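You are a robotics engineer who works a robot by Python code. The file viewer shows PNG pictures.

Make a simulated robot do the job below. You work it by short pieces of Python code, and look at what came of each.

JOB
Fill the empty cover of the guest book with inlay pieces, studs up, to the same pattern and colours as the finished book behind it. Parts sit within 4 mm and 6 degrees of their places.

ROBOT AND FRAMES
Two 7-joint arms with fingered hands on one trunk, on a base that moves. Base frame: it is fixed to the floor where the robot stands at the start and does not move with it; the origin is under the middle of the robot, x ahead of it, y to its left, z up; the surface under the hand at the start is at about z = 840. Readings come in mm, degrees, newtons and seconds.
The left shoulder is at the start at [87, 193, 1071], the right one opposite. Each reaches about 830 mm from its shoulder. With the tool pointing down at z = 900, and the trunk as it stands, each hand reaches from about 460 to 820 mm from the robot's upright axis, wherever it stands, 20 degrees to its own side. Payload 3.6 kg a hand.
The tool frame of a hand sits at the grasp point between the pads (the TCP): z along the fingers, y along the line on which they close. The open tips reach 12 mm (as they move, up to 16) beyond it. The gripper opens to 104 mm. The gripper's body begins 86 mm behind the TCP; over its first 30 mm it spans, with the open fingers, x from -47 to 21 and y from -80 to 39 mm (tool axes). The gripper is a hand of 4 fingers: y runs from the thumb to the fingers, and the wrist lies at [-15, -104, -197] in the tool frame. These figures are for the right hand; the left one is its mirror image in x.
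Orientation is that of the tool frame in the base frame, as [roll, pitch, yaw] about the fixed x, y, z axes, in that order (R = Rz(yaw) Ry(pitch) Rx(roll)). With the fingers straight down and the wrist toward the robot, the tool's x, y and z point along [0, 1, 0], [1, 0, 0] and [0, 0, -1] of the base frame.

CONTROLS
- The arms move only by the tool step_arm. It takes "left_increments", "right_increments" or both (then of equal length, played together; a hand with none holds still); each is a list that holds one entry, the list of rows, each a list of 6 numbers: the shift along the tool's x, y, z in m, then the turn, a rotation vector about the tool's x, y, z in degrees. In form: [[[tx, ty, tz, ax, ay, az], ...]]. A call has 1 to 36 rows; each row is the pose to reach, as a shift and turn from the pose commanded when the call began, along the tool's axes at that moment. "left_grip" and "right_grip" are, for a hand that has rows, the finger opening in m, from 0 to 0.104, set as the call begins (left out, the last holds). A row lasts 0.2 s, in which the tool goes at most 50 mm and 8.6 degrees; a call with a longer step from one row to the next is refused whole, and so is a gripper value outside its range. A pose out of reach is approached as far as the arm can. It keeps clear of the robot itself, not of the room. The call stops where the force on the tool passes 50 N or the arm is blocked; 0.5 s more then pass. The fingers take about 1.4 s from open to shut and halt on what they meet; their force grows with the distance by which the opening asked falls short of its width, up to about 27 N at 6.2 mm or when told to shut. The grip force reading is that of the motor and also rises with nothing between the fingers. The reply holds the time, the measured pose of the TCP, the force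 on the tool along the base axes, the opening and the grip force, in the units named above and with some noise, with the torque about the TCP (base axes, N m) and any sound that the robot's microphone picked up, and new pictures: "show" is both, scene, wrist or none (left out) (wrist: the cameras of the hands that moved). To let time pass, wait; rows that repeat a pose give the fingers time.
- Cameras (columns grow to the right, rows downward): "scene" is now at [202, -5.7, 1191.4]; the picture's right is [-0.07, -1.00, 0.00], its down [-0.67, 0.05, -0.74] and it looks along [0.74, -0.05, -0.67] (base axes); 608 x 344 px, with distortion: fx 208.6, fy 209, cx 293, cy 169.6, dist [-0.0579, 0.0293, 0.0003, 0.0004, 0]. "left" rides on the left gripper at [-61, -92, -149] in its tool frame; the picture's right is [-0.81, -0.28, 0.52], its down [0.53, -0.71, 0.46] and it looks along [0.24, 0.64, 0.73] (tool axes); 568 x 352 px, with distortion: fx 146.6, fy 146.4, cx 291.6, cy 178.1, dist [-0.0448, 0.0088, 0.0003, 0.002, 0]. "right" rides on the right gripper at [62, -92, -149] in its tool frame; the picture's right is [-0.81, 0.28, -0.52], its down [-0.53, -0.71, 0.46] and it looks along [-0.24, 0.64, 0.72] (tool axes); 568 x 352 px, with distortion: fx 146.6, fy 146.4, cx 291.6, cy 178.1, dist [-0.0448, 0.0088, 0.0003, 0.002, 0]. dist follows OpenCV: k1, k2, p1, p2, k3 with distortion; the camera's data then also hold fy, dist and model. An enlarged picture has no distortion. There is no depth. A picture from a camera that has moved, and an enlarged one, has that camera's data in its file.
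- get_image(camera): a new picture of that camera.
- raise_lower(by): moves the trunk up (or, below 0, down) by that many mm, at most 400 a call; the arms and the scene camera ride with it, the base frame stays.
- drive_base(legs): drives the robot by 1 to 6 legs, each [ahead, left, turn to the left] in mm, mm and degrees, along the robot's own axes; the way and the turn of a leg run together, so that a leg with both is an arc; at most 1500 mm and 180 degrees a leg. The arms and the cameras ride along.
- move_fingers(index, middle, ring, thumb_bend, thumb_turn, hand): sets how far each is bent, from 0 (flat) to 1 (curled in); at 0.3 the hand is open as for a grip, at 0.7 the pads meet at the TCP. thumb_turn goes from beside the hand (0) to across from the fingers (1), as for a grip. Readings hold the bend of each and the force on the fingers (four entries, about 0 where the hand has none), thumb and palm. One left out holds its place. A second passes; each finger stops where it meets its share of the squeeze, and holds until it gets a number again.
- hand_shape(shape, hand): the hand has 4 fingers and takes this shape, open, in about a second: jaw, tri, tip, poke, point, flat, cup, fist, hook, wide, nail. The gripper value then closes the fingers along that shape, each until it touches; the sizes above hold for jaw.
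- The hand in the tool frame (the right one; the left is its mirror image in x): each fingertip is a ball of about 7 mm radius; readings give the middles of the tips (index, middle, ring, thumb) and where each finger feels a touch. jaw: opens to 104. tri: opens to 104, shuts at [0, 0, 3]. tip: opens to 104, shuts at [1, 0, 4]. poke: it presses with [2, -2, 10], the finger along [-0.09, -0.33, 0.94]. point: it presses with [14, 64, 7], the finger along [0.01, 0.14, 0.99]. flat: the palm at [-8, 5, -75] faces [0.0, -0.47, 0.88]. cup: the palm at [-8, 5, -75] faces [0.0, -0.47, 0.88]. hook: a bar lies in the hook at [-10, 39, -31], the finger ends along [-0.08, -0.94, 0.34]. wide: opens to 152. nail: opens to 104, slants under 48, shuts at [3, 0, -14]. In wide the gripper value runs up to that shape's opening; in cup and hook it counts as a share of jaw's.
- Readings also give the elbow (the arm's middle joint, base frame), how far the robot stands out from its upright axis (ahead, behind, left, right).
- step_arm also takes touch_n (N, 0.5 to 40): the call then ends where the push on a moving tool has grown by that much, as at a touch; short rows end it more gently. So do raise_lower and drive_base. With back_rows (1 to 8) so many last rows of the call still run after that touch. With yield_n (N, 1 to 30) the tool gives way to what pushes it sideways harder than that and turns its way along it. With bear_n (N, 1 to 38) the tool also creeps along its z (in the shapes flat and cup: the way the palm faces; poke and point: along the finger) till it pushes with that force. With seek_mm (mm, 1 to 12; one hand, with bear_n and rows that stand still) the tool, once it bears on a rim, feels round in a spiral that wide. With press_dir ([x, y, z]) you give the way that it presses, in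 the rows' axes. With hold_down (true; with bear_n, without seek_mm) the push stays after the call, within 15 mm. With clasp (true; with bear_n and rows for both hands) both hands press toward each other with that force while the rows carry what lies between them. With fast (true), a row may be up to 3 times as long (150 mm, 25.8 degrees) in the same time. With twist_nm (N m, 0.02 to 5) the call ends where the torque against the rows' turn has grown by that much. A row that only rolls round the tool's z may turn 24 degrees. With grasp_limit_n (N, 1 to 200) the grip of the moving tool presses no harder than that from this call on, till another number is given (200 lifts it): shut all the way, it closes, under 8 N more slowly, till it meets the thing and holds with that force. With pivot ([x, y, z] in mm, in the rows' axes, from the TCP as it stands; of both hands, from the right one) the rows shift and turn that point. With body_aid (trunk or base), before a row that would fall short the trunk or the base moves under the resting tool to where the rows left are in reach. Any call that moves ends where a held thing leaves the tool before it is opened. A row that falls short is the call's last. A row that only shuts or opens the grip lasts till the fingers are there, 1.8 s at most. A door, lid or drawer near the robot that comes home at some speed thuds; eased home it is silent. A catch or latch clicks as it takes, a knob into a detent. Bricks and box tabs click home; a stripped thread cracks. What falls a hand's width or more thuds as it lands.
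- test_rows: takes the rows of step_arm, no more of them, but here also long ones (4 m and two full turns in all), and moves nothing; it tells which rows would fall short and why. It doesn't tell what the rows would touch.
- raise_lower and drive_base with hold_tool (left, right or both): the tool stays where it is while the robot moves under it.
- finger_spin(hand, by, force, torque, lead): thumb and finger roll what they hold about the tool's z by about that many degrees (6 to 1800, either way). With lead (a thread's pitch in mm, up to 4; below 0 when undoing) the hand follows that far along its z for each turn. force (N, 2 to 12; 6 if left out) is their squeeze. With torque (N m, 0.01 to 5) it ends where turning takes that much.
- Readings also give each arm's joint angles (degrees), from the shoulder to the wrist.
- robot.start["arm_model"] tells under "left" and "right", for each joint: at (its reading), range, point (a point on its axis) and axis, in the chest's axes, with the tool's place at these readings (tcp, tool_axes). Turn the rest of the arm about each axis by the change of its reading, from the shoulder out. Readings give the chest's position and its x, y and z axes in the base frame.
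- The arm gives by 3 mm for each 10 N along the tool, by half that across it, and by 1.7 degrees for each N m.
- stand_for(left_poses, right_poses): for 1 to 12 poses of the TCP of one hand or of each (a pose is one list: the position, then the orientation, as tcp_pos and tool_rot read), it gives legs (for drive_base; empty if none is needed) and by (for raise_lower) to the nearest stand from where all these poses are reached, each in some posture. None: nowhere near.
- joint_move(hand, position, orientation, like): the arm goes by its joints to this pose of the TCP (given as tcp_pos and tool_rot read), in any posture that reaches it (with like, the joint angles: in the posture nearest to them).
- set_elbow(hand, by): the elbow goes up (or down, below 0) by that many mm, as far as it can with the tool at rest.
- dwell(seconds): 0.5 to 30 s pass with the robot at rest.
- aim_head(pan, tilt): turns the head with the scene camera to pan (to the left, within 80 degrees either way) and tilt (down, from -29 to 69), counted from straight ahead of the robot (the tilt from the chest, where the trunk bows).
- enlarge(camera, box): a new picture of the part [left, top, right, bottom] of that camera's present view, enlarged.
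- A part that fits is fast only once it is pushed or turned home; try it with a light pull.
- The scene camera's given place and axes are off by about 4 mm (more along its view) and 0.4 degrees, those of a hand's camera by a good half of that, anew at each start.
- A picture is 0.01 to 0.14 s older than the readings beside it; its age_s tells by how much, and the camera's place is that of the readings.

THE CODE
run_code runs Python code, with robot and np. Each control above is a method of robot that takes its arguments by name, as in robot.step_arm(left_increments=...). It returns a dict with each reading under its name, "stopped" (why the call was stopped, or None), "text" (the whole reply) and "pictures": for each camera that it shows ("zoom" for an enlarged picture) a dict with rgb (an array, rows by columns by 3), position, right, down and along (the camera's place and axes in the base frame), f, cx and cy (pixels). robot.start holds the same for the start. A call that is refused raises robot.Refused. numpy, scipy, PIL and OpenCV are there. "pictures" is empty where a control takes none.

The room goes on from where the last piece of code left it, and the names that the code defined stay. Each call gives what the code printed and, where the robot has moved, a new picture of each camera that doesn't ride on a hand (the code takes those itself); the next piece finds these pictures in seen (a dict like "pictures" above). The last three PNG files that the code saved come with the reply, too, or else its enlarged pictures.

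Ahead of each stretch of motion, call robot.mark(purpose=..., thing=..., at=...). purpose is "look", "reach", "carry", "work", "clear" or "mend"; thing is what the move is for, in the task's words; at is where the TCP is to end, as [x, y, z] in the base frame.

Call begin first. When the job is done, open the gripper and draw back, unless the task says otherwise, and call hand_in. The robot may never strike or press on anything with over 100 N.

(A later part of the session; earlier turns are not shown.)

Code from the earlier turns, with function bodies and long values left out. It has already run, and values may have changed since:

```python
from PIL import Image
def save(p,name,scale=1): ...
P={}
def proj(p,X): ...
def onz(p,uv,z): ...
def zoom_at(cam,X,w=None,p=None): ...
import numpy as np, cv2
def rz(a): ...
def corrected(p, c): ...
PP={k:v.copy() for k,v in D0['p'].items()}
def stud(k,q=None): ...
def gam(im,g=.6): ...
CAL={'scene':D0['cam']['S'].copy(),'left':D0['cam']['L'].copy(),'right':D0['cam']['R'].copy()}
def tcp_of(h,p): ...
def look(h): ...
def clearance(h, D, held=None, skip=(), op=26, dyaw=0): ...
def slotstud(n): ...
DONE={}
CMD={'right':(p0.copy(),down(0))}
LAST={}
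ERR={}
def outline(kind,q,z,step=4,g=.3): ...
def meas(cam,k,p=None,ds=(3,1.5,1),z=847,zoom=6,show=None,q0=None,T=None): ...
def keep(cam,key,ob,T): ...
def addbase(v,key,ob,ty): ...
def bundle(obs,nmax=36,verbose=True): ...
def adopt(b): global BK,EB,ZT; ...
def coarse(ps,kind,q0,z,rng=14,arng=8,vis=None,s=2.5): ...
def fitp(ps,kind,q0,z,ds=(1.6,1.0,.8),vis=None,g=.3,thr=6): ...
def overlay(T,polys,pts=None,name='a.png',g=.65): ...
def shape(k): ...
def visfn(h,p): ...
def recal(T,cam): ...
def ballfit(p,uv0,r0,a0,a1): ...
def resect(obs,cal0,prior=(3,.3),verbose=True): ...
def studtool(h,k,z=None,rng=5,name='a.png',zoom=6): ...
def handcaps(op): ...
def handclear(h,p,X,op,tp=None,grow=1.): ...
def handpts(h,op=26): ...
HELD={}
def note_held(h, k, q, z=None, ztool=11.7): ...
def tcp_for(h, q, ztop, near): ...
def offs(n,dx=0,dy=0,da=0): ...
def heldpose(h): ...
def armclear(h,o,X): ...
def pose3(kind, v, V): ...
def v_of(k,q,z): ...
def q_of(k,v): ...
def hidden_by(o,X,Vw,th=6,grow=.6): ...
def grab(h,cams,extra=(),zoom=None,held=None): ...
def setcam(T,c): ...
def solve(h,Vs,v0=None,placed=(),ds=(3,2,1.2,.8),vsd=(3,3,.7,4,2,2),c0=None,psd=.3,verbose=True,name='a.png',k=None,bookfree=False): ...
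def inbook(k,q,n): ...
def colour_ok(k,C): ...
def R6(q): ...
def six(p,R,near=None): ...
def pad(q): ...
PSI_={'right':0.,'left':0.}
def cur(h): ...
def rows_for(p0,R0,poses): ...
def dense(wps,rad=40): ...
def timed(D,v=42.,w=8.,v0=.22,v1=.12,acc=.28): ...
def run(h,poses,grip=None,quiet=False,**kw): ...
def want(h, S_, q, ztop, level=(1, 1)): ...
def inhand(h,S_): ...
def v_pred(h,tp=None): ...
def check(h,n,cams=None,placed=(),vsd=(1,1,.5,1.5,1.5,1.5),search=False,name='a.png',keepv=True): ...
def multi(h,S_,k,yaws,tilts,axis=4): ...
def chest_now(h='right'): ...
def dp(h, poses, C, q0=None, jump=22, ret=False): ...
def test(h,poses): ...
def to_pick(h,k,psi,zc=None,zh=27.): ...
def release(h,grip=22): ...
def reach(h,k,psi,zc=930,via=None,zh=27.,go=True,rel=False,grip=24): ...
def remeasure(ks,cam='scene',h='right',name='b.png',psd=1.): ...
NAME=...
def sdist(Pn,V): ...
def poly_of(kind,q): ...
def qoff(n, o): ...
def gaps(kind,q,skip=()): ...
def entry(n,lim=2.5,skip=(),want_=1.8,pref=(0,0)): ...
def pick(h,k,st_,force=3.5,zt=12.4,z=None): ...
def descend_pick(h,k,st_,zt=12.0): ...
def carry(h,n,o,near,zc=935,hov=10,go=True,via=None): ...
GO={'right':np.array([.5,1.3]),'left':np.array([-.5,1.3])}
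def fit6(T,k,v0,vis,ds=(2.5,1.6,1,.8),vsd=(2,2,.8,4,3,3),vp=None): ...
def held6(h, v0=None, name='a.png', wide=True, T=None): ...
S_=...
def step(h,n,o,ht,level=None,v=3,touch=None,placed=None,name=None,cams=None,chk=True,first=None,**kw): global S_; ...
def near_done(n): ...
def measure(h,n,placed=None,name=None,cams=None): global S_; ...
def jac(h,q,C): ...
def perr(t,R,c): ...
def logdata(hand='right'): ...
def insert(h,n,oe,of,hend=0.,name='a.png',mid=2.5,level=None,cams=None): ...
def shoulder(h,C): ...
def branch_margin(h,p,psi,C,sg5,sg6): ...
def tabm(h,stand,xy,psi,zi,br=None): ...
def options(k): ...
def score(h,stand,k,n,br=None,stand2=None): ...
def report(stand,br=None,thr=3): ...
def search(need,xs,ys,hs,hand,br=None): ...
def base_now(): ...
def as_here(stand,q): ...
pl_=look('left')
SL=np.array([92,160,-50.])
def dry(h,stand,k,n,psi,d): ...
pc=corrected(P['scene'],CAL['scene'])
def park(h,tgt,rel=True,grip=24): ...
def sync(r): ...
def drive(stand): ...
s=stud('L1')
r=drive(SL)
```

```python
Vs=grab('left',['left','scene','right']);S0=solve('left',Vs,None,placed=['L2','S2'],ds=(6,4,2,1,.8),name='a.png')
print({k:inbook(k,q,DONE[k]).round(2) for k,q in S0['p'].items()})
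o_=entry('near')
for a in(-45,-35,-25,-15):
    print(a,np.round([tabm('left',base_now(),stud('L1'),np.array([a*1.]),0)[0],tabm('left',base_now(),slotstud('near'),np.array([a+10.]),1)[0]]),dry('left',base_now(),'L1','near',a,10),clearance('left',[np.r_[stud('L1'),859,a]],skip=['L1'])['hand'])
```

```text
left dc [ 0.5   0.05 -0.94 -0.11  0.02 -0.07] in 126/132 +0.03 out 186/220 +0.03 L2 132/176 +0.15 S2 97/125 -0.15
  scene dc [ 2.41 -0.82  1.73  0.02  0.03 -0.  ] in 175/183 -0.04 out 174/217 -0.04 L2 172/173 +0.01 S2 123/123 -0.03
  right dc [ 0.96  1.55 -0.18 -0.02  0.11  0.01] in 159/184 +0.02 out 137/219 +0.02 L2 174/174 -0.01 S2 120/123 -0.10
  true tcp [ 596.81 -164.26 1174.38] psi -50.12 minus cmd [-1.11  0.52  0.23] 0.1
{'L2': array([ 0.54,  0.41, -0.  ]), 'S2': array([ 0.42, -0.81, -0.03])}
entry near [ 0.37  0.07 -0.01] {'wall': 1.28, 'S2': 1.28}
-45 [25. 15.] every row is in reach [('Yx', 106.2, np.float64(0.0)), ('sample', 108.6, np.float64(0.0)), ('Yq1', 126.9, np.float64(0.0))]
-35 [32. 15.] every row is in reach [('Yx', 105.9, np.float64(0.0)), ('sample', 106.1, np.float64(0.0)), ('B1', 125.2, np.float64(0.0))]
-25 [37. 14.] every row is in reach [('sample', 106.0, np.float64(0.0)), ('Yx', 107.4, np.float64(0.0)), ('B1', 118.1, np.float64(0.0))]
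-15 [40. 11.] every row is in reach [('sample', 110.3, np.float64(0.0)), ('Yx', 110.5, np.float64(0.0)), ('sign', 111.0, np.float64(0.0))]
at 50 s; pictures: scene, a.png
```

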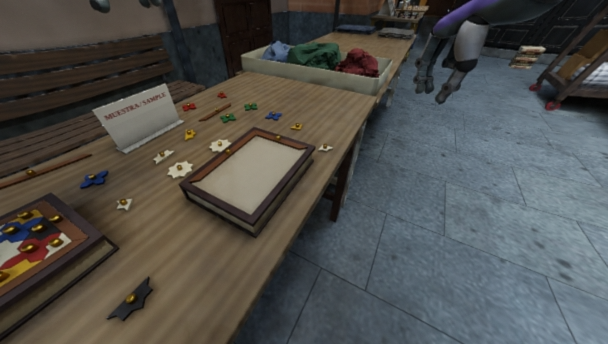

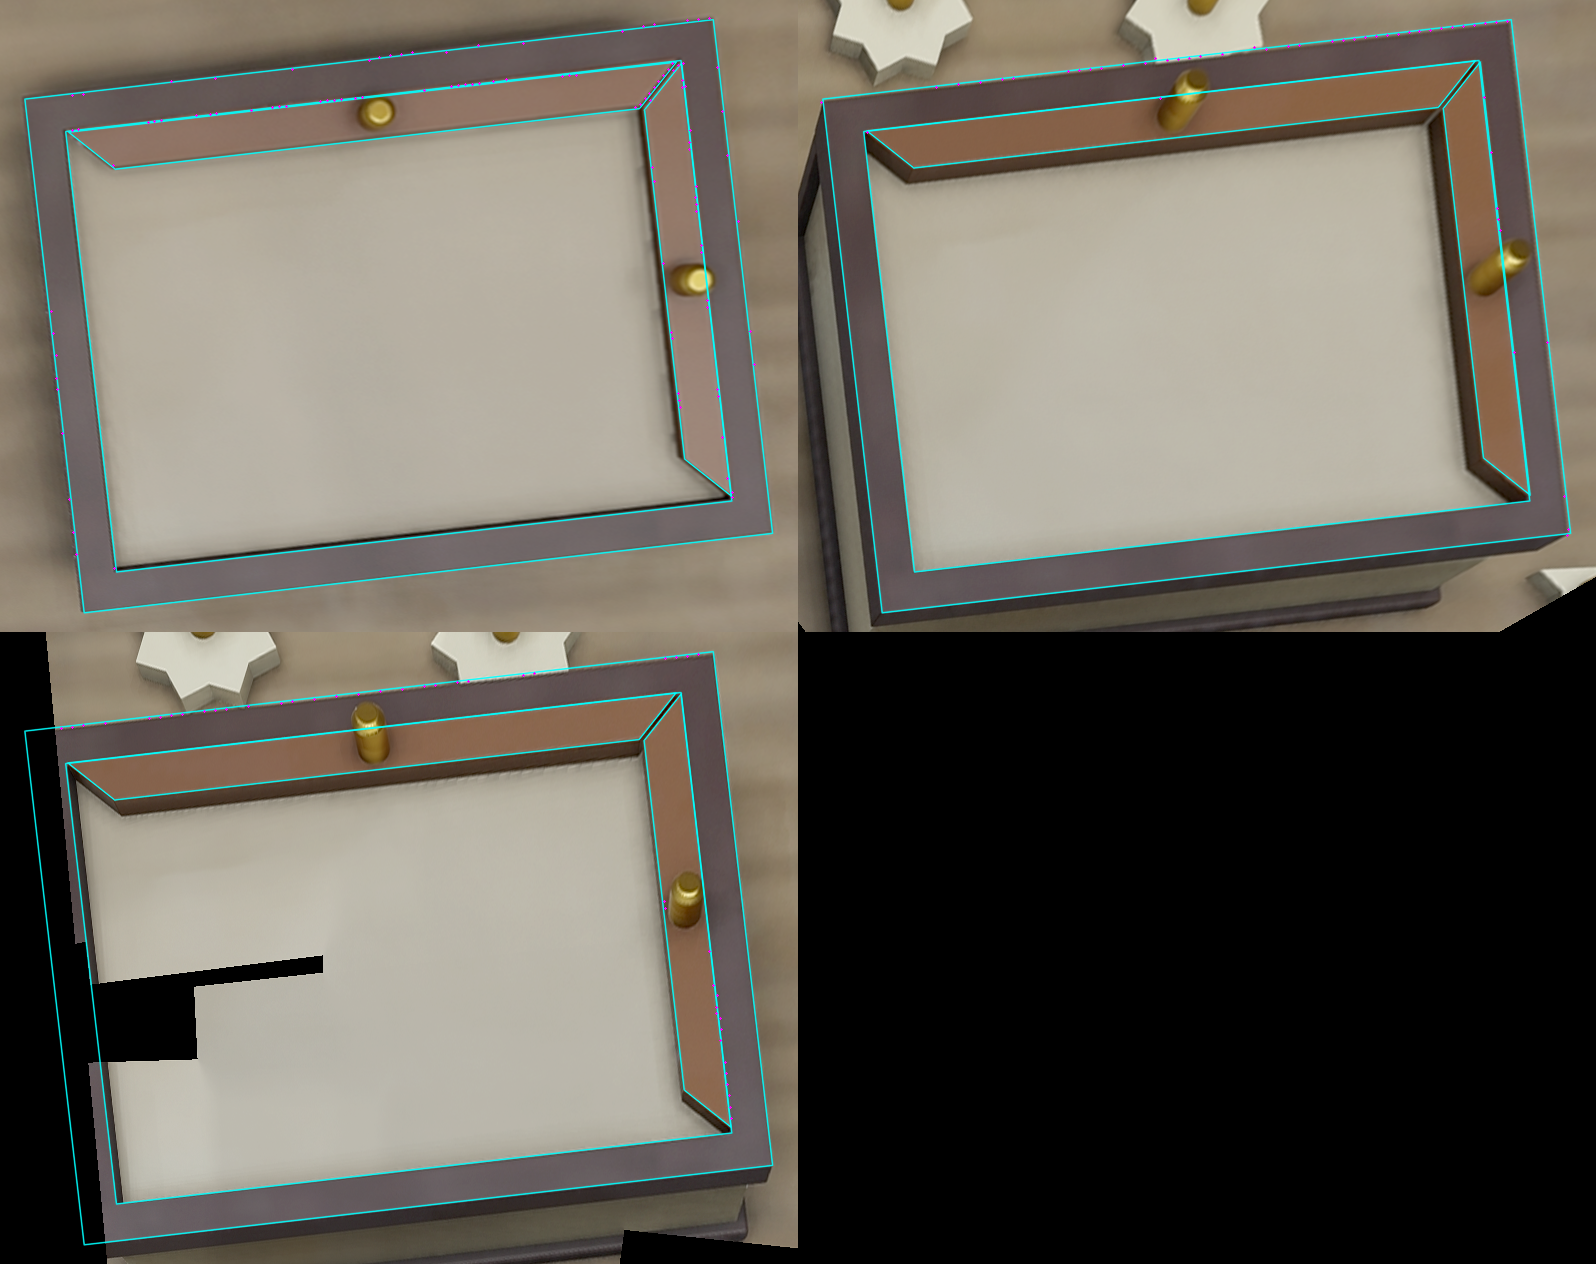

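```python
r=reach('left','L1',-35,zc=945)
if r:
    print(r['left_fingertips'])
    q,ob,T,st_=studtool('left','L1',rng=8);PP['L1']=q
    tp,Rt=tcp_of('left',LAST['left'][1]);z=corrected(zoom_at('left',tp+Rt@[0,5,8],70,LAST['left'][1]),CAL['left']);im=gam(cv2.resize(np.asarray(z['rgb']).astype(np.uint8),None,fx=2,fy=2,interpolation=cv2.INTER_CUBIC),.7)
    for j in(0,1,3):
        X=tp+Rt@np.array(r['left_fingertips'][j]);uv=proj(z,X);rad=7*z['f']/((X-z['position'])@z['along']);print(uv,rad)
        cv2.circle(im,tuple(np.round((uv+.5)*2-.5).astype(int)),int(round(rad*2)),(0,255,255),1,cv2.LINE_AA)
    Image.fromarray(im).save('b.png')
```

```text
reach L1 16 rows [('sign', 73.7, np.float64(0.63)), ('Yx', 111.7, np.float64(1.0)), ('sample', 118.5, np.float64(1.0))] every row is in reach
53.7s [937.1, 70.8, 874.0, -35.0, 0.0, 0.0] cam-cmd [-0.76, 1.74, -0.16, -0.24, 0.28, -0.0] read-cmd [0.2, 1.5, 0.0] F [-0.6, 0.0, -0.7] open 23.0 ff [0.0, 0.1, 0.0] q [106.4, 64.8, -55.4, 49.2, 75.0, -61.9, -4.7]
[[-8.8, 19.0, 3.8], [8.6, 18.7, 3.5], [25.5, -7.2, -54.7], [0.1, -20.7, 2.0]]
L1 [936.86  71.91 356.14] d [-0.47  1.17 -0.16] stud in tool [-0.41  0.64 26.84] frac 0.90 n 141 mean -0.06
[302.07874087  65.75701897] 42.71233846368918
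[216.30457034 119.6161483 ] 41.89030275838037
[328.626644   306.86237222] 48.94565787117958
at 54 s; pictures: scene, a.png, b.png
```

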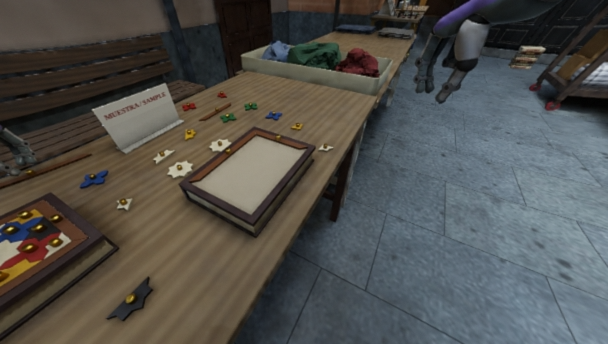

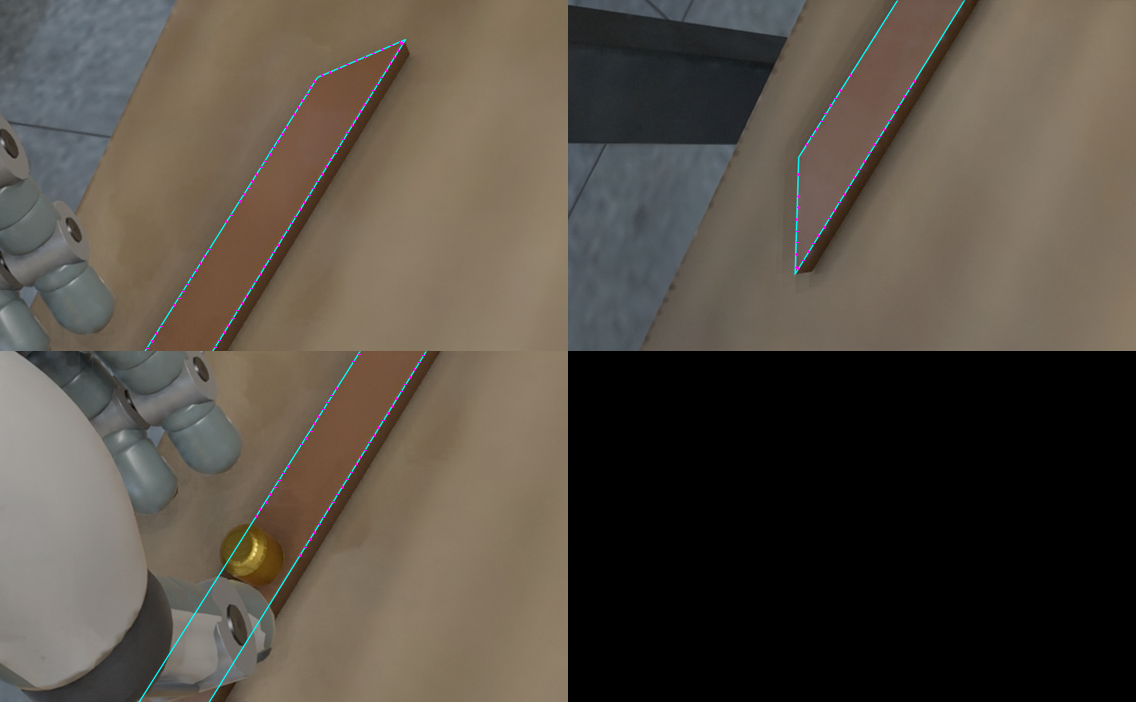

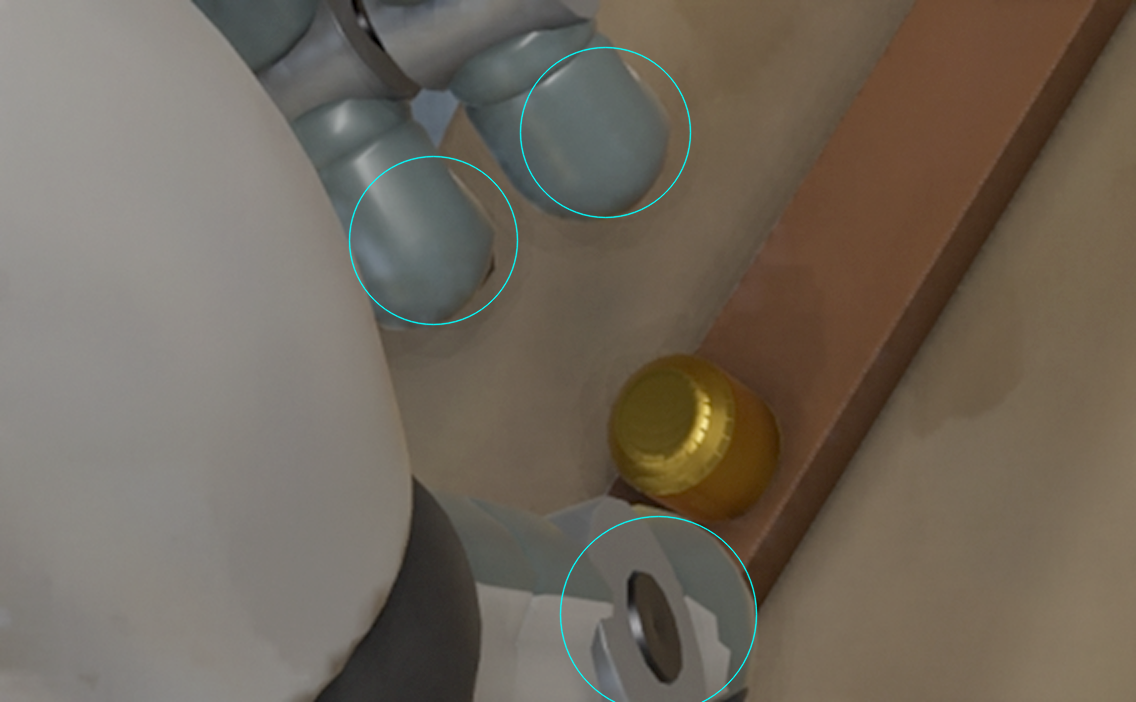

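```python
CAL['left'][:3]=[-.6,.45,.9];GO['left']=np.array([0,1.2])
def pick(h,k,st_,force=4.5,zt=12.2,z=None,name='a.png'):
    r=descend_pick(h,k,st_,zt)
    q,ob,T,st_=studtool(h,k,z=z,rng=2,name=None);PP[k]=q
    if abs(st_[0]-GO[h][0])>2.6 or ob['frac']<.5 or (r['stopped'] and st_[2]>14): print('NOT CLOSED');return None
    return close(h,k,q,st_,force,z,name)
def close(h,k,q,st_,force=4.5,z=None,name='a.png'):
    r=run(h,[cur(h)],grip=0,grasp_limit_n=force);print(r[h+'_fingertips'],r[h+'_gripper_force'])
    note_held(h,k,q,z=z,ztool=float(np.clip((st_[2]+12.2)/2,11.6,13.2)));v,fr=held6(h,name=name)
    return r if not r['stopped'] and r[h+'_finger forces'][4]>1.5 else None
q,ob,T,st_=studtool('left','L1',rng=3,name=None);PP['L1']=q
r=pick('left','L1',st_)
if r: carry('left','near',o_,-25,zc=940,hov=12,go=False,via=[np.r_[800,60,940,-35]])
```

```text
L1 [935.2   70.95 356.14] d [-1.66 -0.96 -0.  ] stud in tool [-2.15 -0.16 26.83] frac 0.89 n 140 mean -0.09
54.8s [934.8, 69.9, 859.3, -35.0, 0.0, 0.0] cam-cmd [-0.24, 1.84, -0.58, -0.23, 0.24, -0.03] read-cmd [0.2, 1.6, -0.8] F [-0.7, 0.5, 0.3] open 23.0 ff [0.2, 0.0, 0.0] q [103.6, 65.3, -55.3, 50.7, 75.5, -59.8, -3.6]
L1 [937.2   70.17 356.18] d [ 2.01 -0.79  0.04] stud in tool [ 0.14  2.92 11.78] frac 0.89 n 133 mean -0.02
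56.1s [934.8, 69.9, 859.3, -35.0, 0.0, -0.0] cam-cmd [-0.35, 1.78, -0.38, -0.24, 0.22, -0.02] read-cmd [0.1, 1.5, -0.6] F [-1.2, -0.4, 0.7] open 2.8 ff [2.2, 3.3, 4.2] q [103.6, 65.3, -55.3, 50.7, 75.5, -59.8, -3.6] | left_mean force: [0.15, -0.05, 0.25] | left_touch: [[-3.7, 6.2, 5.2], [5.9, 4.7, 4.0], None, [0.5, -4.3, 3.4]]
[[-8.8, 8.1, 3.3], [8.6, 10.4, 4.0], [24.9, -6.4, -57.2], [-0.3, -10.0, 2.7]] 3.4
held L1 [ 0.26  2.98 11.99] 31.42
  in hand L1 [ 0.11  1.23 11.48] dyaw 32.20 normal in tool [1.4 3. ] fit 124/157
carry L1 near [ 416.8 -247.2  914.4  -25.6    0.     0. ] 22 rows {'hand': [('book', 12.5, np.float64(1.0)), ('sample', 29.9, np.float64(0.31)), ('L2', 60.4, np.float64(0.8))], 'piece': [('book', 5.9, np.float64(1.0)), ('sample', 17.0, np.float64(0.33)), ('L2', 20.6, np.float64(0.68))]} every row is in reach
NOT MOVED
at 56 s; pictures: scene, a.png
```

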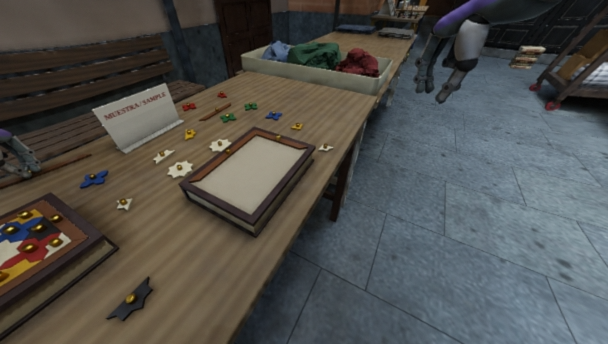

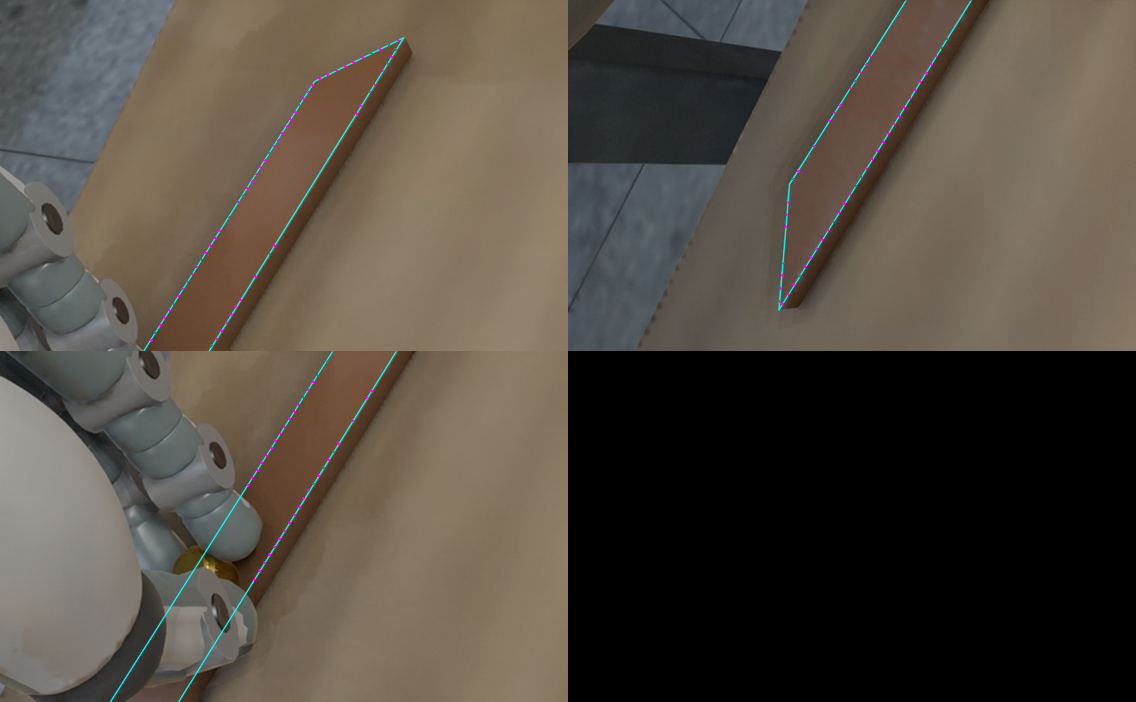

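```python
r=carry('left','near',o_,-25,zc=946,hov=13,via=[np.r_[800,60,946,-35]])
CAMS=['left','scene','right']
if r: _=measure('left','near',name='a.png',cams=CAMS)
```

```text
carry L1 near [ 416.8 -247.2  915.4  -25.6    0.     0. ] 23 rows {'hand': [('book', 13.5, np.float64(1.0)), ('sample', 35.1, np.float64(0.32)), ('L2', 65.2, np.float64(0.8))], 'piece': [('book', 6.9, np.float64(1.0)), ('sample', 23.0, np.float64(0.34)), ('L2', 26.6, np.float64(0.68))]} every row is in reach
61.1s [416.8, -247.2, 915.4, -25.6, 0.0, 0.0] cam-cmd [-0.05, 3.16, -1.67, 0.15, 0.3, 0.0] read-cmd [0.0, 2.5, -2.0] F [0.4, 0.0, 0.7] open 2.6 ff [1.6, 3.7, 4.2] q [136.8, 16.2, -95.3, 107.6, 67.4, -100.5, 113.5] | left_touch: [[-3.9, 4.2, 4.4], [6.0, 5.2, 3.6], None, [1.3, -4.4, 3.6]]
  in hand L1 [ 0.79  0.06 11.12] dyaw 33.66 normal in tool [3.  2.1] fit 143/160
  left dc [ 0.95  0.34 -0.67 -0.    0.03 -0.1 ] in 68/100 -0.03 out 153/177 -0.03 S2 100/107 -0.04 L1 110/129 -0.00
  scene dc [ 2.15 -0.44  0.77  0.07  0.1   0.  ] in 79/100 -0.10 out 143/146 -0.02 S2 4/4 -0.21 L1 70/85 -0.06
  right dc [ 0.3   1.36  0.5  -0.02  0.11  0.04] in 76/82 +0.01 out 110/124 +0.04 S2 114/114 -0.12 L1 87/92 +0.03
  true tcp [ 415.46 -244.36  913.44] psi -25.41 minus cmd [-1.32  2.8  -1.91] 0.21
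  held L1 [ 416.09 -244.55  902.23    8.64   -1.01    3.12] sd [0.23 0.22 0.31 0.16 0.23 0.37] in tool [ 0.07  0.67 11.21] 34.05
  => off [-1.11  3.3   2.05] height 11.35 tilt [-1.01  3.12]
  gaps {'wall': -4.17, 'S2': 1.65} neighbours moved {'S2': [0.2, 0.3, 0.1]}
at 61 s; pictures: scene, a.png
```

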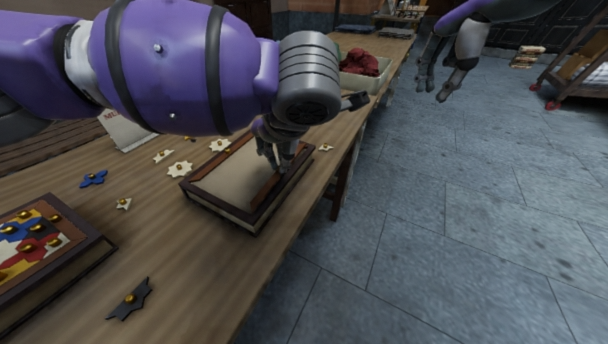

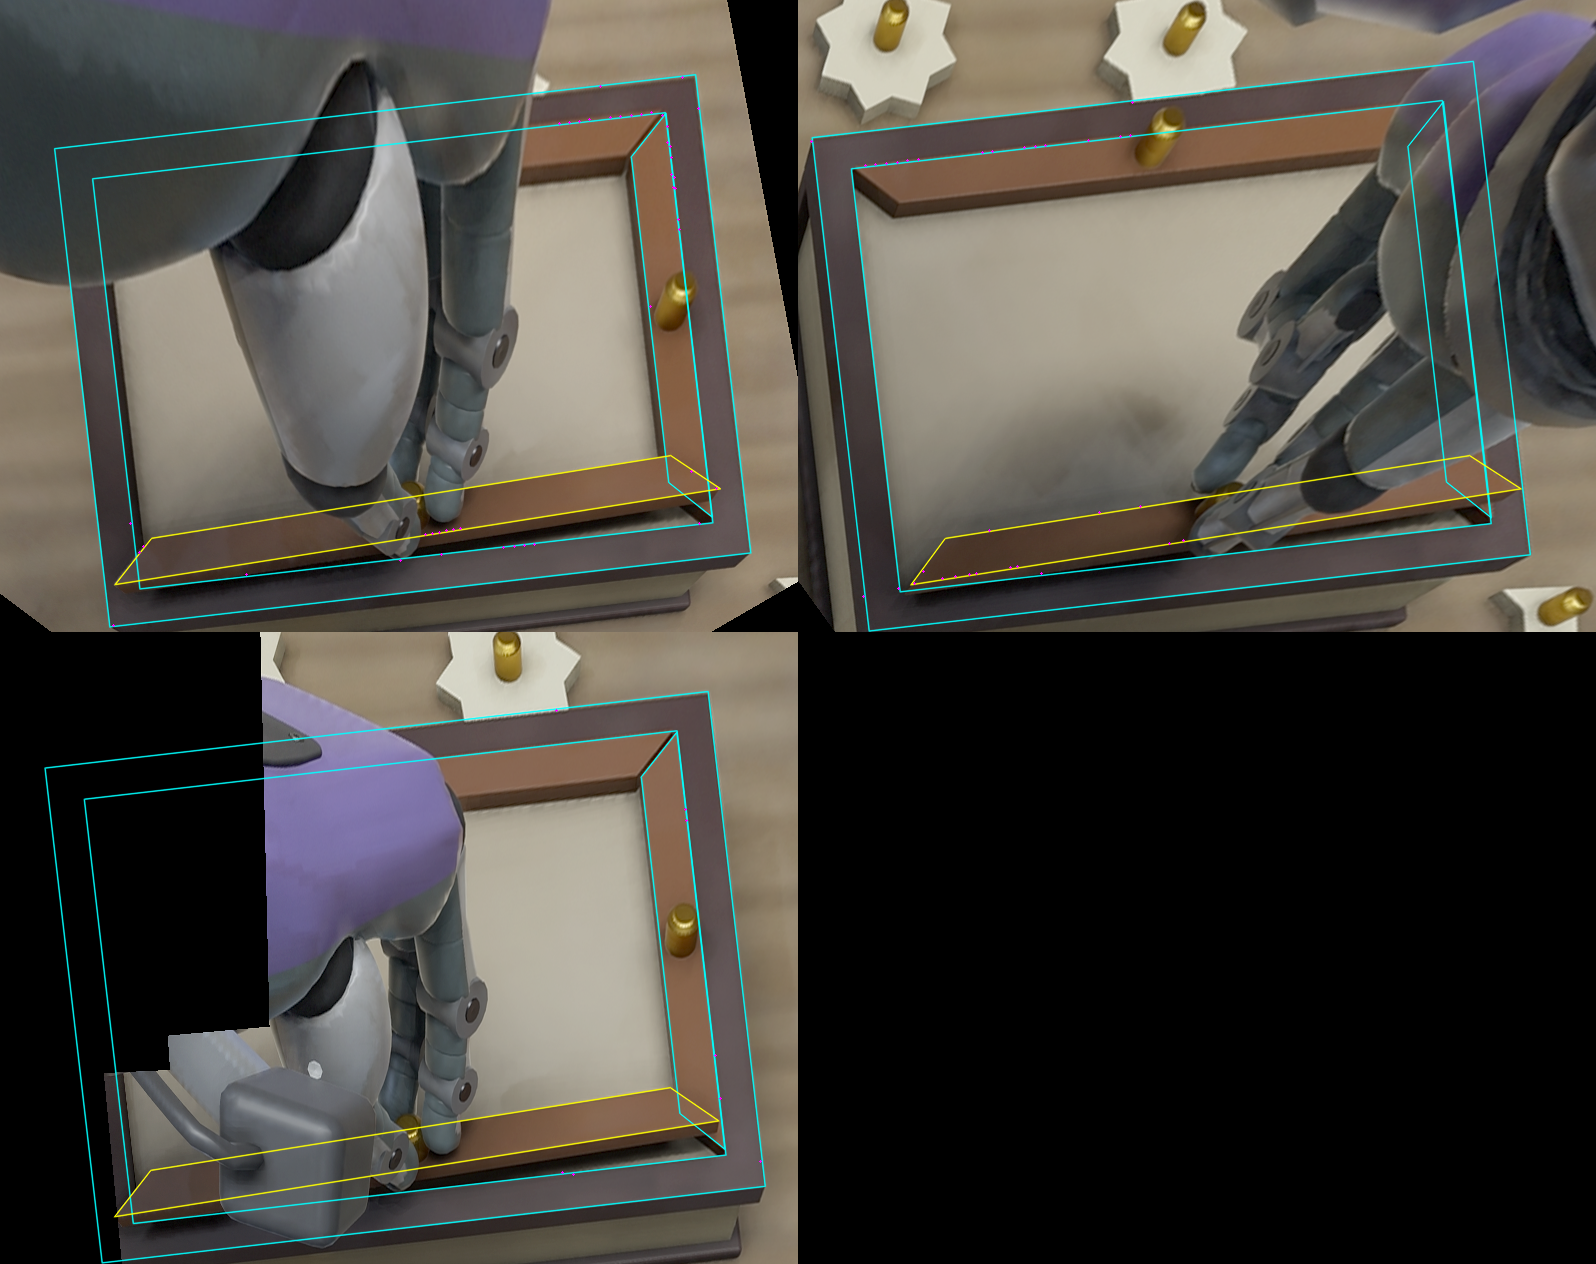

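```python
_=step('left','near',o_,7.3,level=(1,1),cams=CAMS,name='a.png')
```

```text
step [1.23, -3.2, -4.1, -2.06, 0.9, -3.16]
62.2s [418.0, -250.4, 911.3, -27.7, 0.9, -3.2] cam-cmd [-0.71, 1.26, -0.83, 0.15, 0.09, -0.11] read-cmd [-0.3, 0.9, -0.4] F [-0.4, -0.4, 0.6] open 2.6 ff [1.7, 3.7, 4.3] q [137.1, 14.5, -96.9, 106.9, 65.4, -100.9, 111.7] | left_touch: [[-3.8, 4.9, 4.7], [4.8, 5.2, 3.5], None, [1.6, -4.4, 3.5]]
  in hand L1 [ 0.56  0.3  11.17] dyaw 33.88 normal in tool [2.8 2.3] fit 147/159
  left dc [-0.21  0.35 -0.25  0.03  0.   -0.18] in 103/127 -0.08 out 138/174 -0.04 S2 97/105 -0.05 L1 119/128 -0.00
  scene dc [ 1.83 -0.59  0.47  0.08  0.15 -0.04] in 80/96 -0.11 out 129/131 -0.02 L1 83/83 -0.00
  right dc [ 0.44  1.22  0.22 -0.03  0.1   0.03] in 68/72 -0.10 out 99/101 +0.02 S2 107/108 -0.10 L1 74/74 +0.01
  true tcp [ 417.11 -248.83  910.52] psi -27.48 minus cmd [-0.9   1.53 -0.73] 0.25
  held L1 [ 418.45 -248.95  899.31    6.75   -0.06   -0.06] sd [0.22 0.21 0.28 0.12 0.17 0.37] in tool [ 0.06  0.75 11.27] 34.23
  => off [ 0.72 -1.34  0.16] height 8.43 tilt [-0.06 -0.06]
  gaps {'wall': -0.02, 'S2': -0.11} neighbours moved {'S2': [0.2, 0.4, 0.1]}
at 62 s; pictures: scene, a.png
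```

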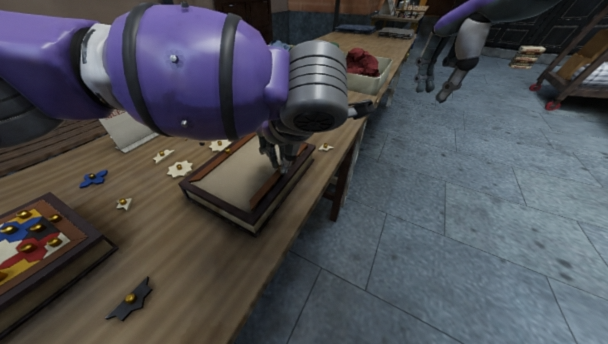

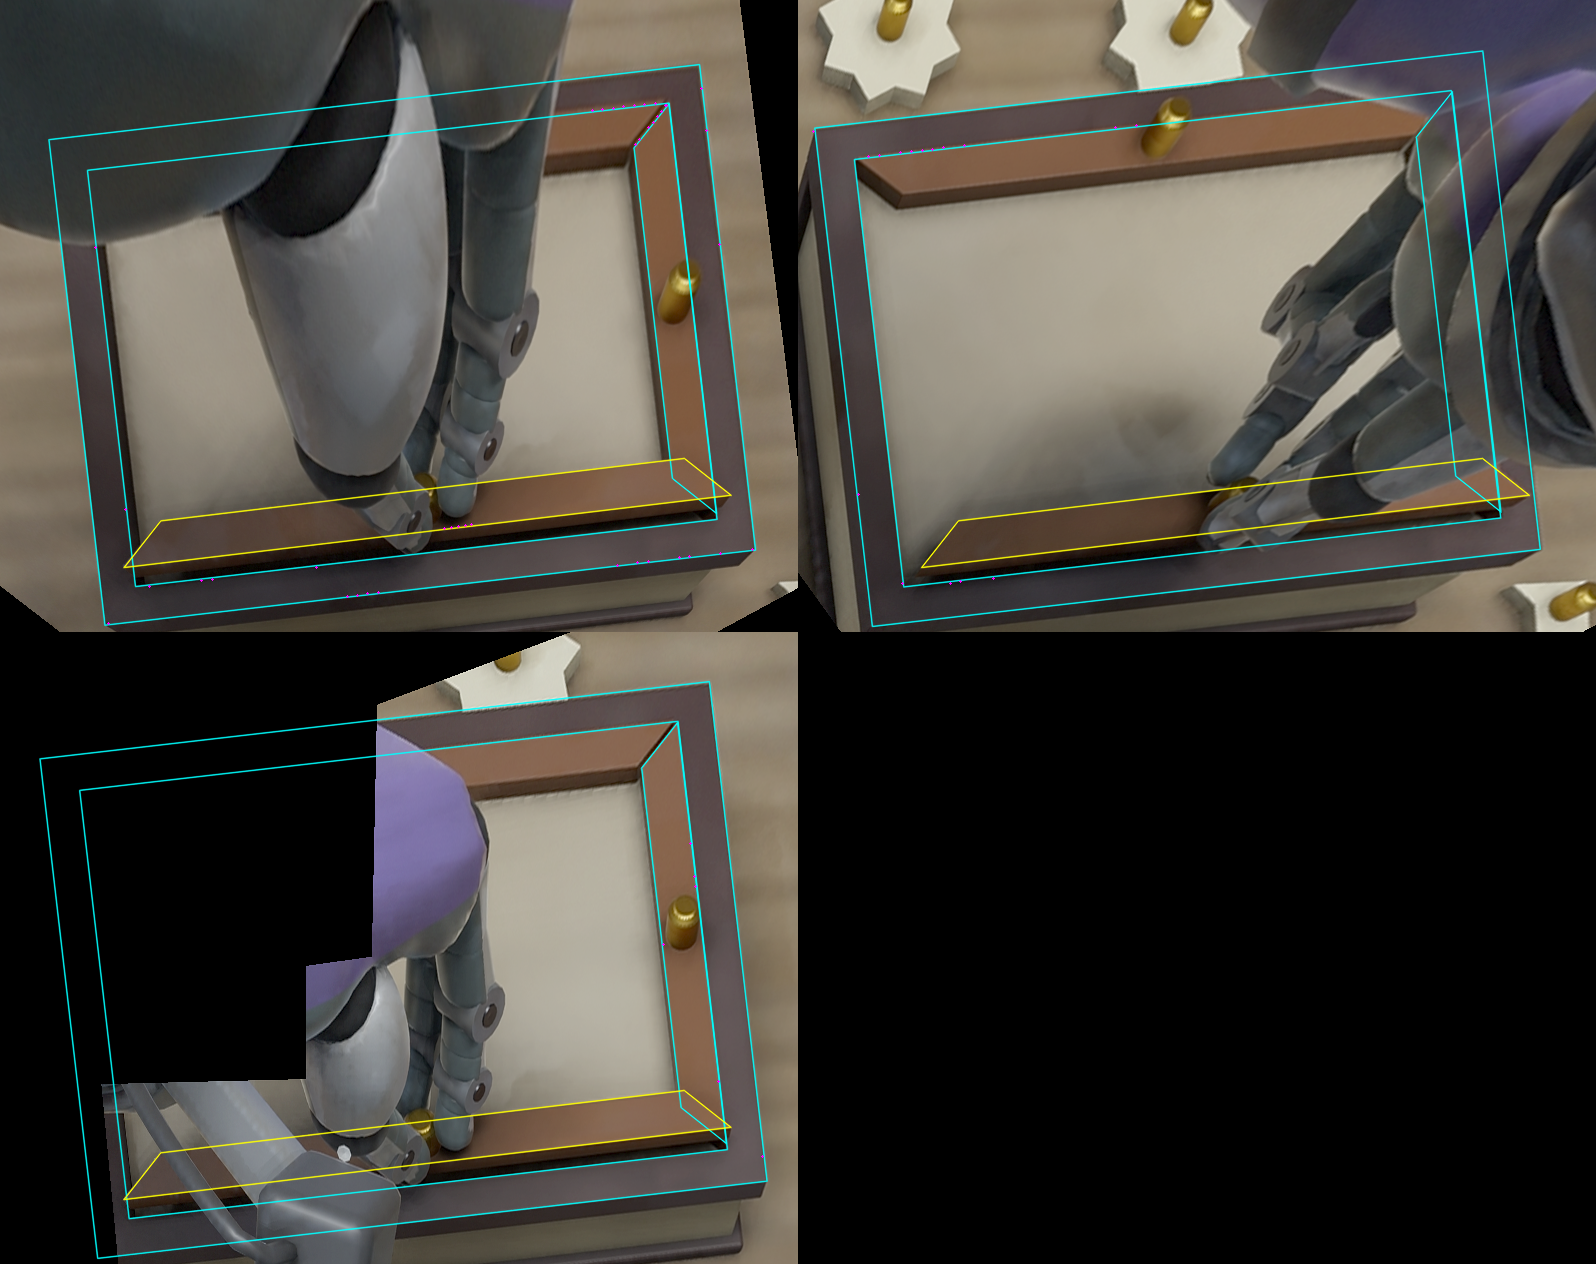

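```python
PP['S2']=S_['p']['S2'].copy();o_=entry('near')
_=step('left','near',o_,6.5,v=2,level=(1,1),cams=CAMS,name='a.png')
g=min(gaps('long',q_of('L1',S_['v'])).values())
if g>.6: _=insert('left','near',o_,(-.9,0,0),hend=-.4,cams=CAMS,level=(1,1))
```

```text
entry near [ 0.37  0.07 -0.  ] {'wall': 1.28, 'S2': 1.28}
step [-0.5, 1.35, -1.93, -0.17, 0.05, 0.05]
63.1s [417.5, -249.0, 909.3, -27.9, 0.9, -3.1] cam-cmd [0.67, 0.55, -2.35, -0.25, 0.01, -0.14] read-cmd [-0.3, 0.6, -2.1] F [-0.3, 0.5, -0.3] open 2.6 ff [1.7, 3.8, 4.2] q [136.8, 14.8, -97.0, 107.4, 65.0, -100.6, 111.6] | left_touch: [[-3.5, 4.4, 4.2], [5.2, 6.1, 4.6], None, [1.1, -4.1, 3.1]]
  in hand L1 [ 0.52  0.26 11.1 ] dyaw 33.88 normal in tool [2.8 2.4] fit 147/159
  left dc [-0.    0.38 -1.67  0.01 -0.09 -0.2 ] in 102/126 -0.05 out 137/176 -0.09 S2 102/108 -0.05 L1 121/129 -0.00
  scene dc [ 1.73 -0.62  0.5   0.07  0.16 -0.03] in 70/94 -0.13 out 125/127 -0.02 L1 80/82 -0.02
  right dc [ 0.44  1.07  0.19 -0.03  0.1   0.02] in 71/74 -0.11 out 99/100 +0.00 S2 110/111 -0.09 L1 74/74 +0.02
  true tcp [ 416.96 -247.97  908.04] psi -27.98 minus cmd [-0.55  1.04 -1.28] -0.08
  held L1 [ 418.21 -248.02  896.94    6.17   -0.14    0.01] sd [0.22 0.2  0.28 0.12 0.17 0.37] in tool [ 0.09  0.64 11.16] 34.15
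  => off [ 0.59 -0.39 -0.41] height 6.06 tilt [-0.14  0.01]
  gaps {'wall': 0.71, 'S2': 1.24} neighbours moved {'S2': [0.1, 0.0, 0.0]}
64.6s [416.0, -248.8, 902.9, -27.4, 1.1, -3.1] cam-cmd [0.0, 0.0, 0.0, 0.0, 0.0, 0.0] read-cmd [0.2, -0.4, -0.6] F [0.8, -0.5, 0.9] open 0.8 ff [2.1, 4.0, 4.5] q [136.4, 14.6, -97.0, 107.3, 65.2, -100.9, 112.0] | left_touch: [[-5.0, 4.7, 3.4], [5.3, 6.6, 3.9], None, [0.5, -3.0, 4.3]] | stopped in row 4 (left hand): the force on the tool changed by as much as was asked; the commanded pose now lies on the row's line, as far along as the tool got
  in hand L1 [ 0.5   0.45 11.35] dyaw 33.64 normal in tool [2.5 2.6] fit 151/160
  left dc [-0.04  0.74 -0.76  0.05 -0.07 -0.16] in 91/129 -0.06 out 128/178 -0.07 S2 107/121 -0.06 L1 124/129 -0.01
  scene dc [ 1.77 -0.69  0.43  0.07  0.15 -0.03] in 62/83 -0.11 out 117/118 -0.02 L1 83/83 -0.00
  right dc [ 0.59  1.08  0.12 -0.04  0.09  0.01] in 72/76 -0.09 out 96/98 -0.01 S2 123/123 -0.09 L1 74/74 +0.02
  true tcp [ 415.67 -246.37  904.6 ] psi -27.50 minus cmd [-0.64  0.62  0.34] 0.12
  held L1 [ 417.   -246.47  893.26    6.48    0.79    0.34] sd [0.2  0.19 0.25 0.12 0.16 0.36] in tool [ 0.03  0.82 11.39] 33.98
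  => off [-0.43  1.29 -0.11] height 2.38 tilt [0.79 0.34]
  gaps {'wall': 0.04, 'S2': 2.82} neighbours moved {'S2': [0.1, 0.0, 0.0]}
at 65 s; pictures: scene, a.png
```

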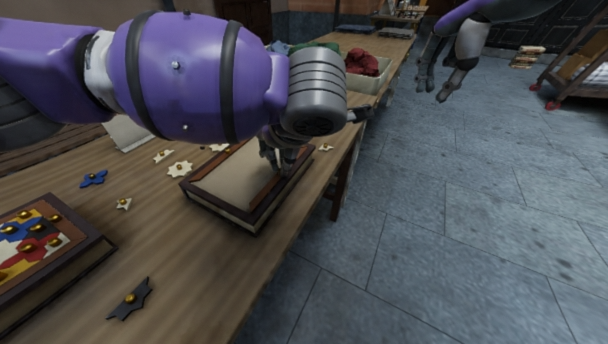

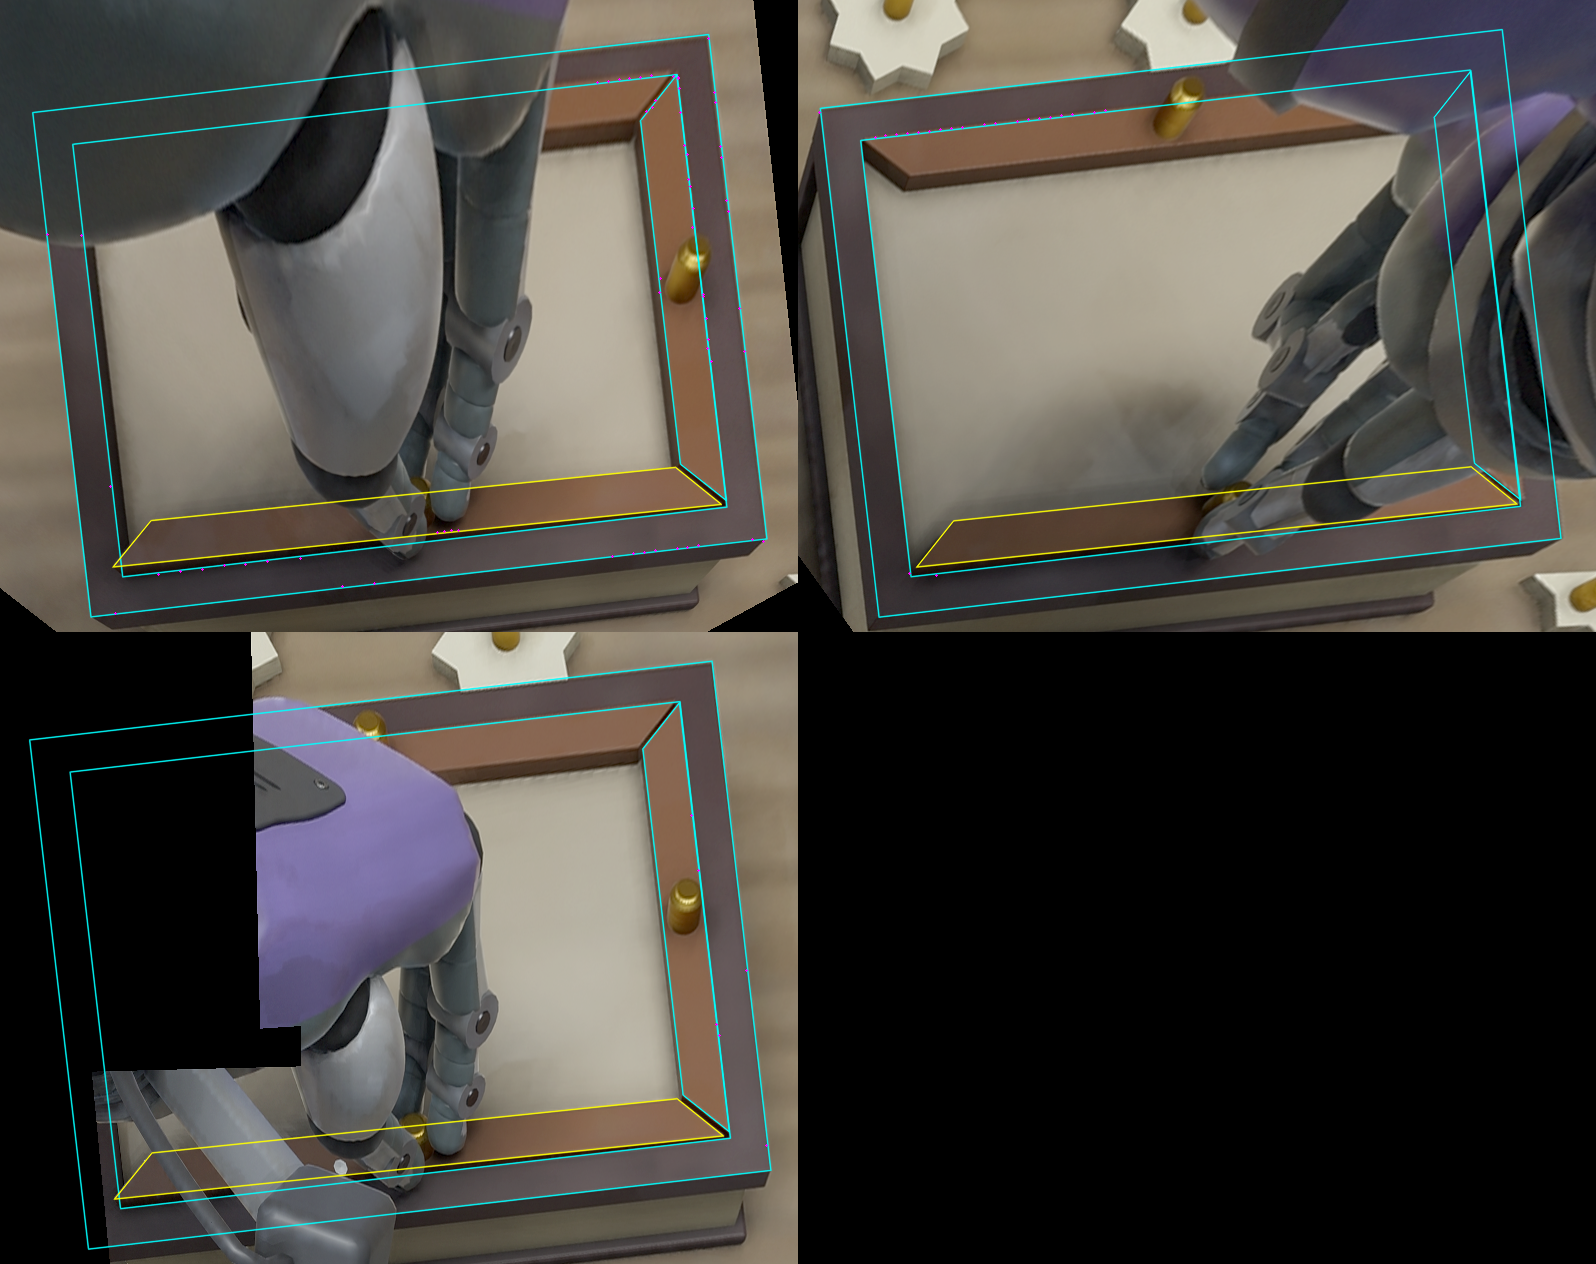

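```python
_=step('left','near',(-.85,0.1,0),-.2,v=1.8,touch=3,level=(1,1),cams=CAMS,name='a.png')
```

```text
step [-0.35, -1.07, -2.59, 0.13, -0.78, -0.34]
66.0s [416.0, -248.1, 901.7, -27.4, 0.6, -3.3] cam-cmd [0.0, 0.0, 0.0, 0.0, 0.0, 0.0] read-cmd [0.1, 0.8, -1.7] F [0.5, 0.1, 0.7] open 0.6 ff [2.2, 4.2, 4.7] q [136.2, 14.5, -97.3, 107.8, 64.2, -101.0, 112.8] | left_touch: [[-5.1, 5.3, 4.3], [5.3, 5.6, 4.0], None, [0.1, -3.7, 3.6]] | stopped in row 3 (left hand): the force on the tool changed by as much as was asked; the commanded pose now lies on the row's line, as far along as the tool got
  in hand L1 [ 0.79  0.4  11.4 ] dyaw 33.74 normal in tool [2.1 1.5] fit 143/160
  left dc [ 0.39  0.93 -0.46  0.03  0.01 -0.16] in 104/131 -0.05 out 128/179 -0.05 S2 112/120 -0.07 L1 118/130 +0.00
  scene dc [ 1.7  -0.75  0.42  0.06  0.17 -0.03] in 70/87 -0.09 out 109/111 -0.02 L1 81/83 -0.01
  right dc [ 0.57  1.04  0.14 -0.06  0.09  0.02] in 72/77 -0.08 out 94/95 +0.01 S2 122/123 -0.08 L1 74/75 +0.02
  true tcp [ 415.78 -247.31  902.95] psi -27.50 minus cmd [-0.92  0.4  -0.37] 0.09
  held L1 [ 417.36 -247.43  891.57    6.66   -0.05   -1.37] sd [0.19 0.21 0.24 0.13 0.18 0.37] in tool [ 0.2   0.88 11.46] 34.16
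  => off [-0.18  0.29  0.07] height 0.69 tilt [-0.05 -1.37]
  gaps {'wall': 0.59, 'S2': 1.73} neighbours moved {'S2': [0.1, 0.0, 0.0]}
at 66 s; pictures: scene, a.png
```

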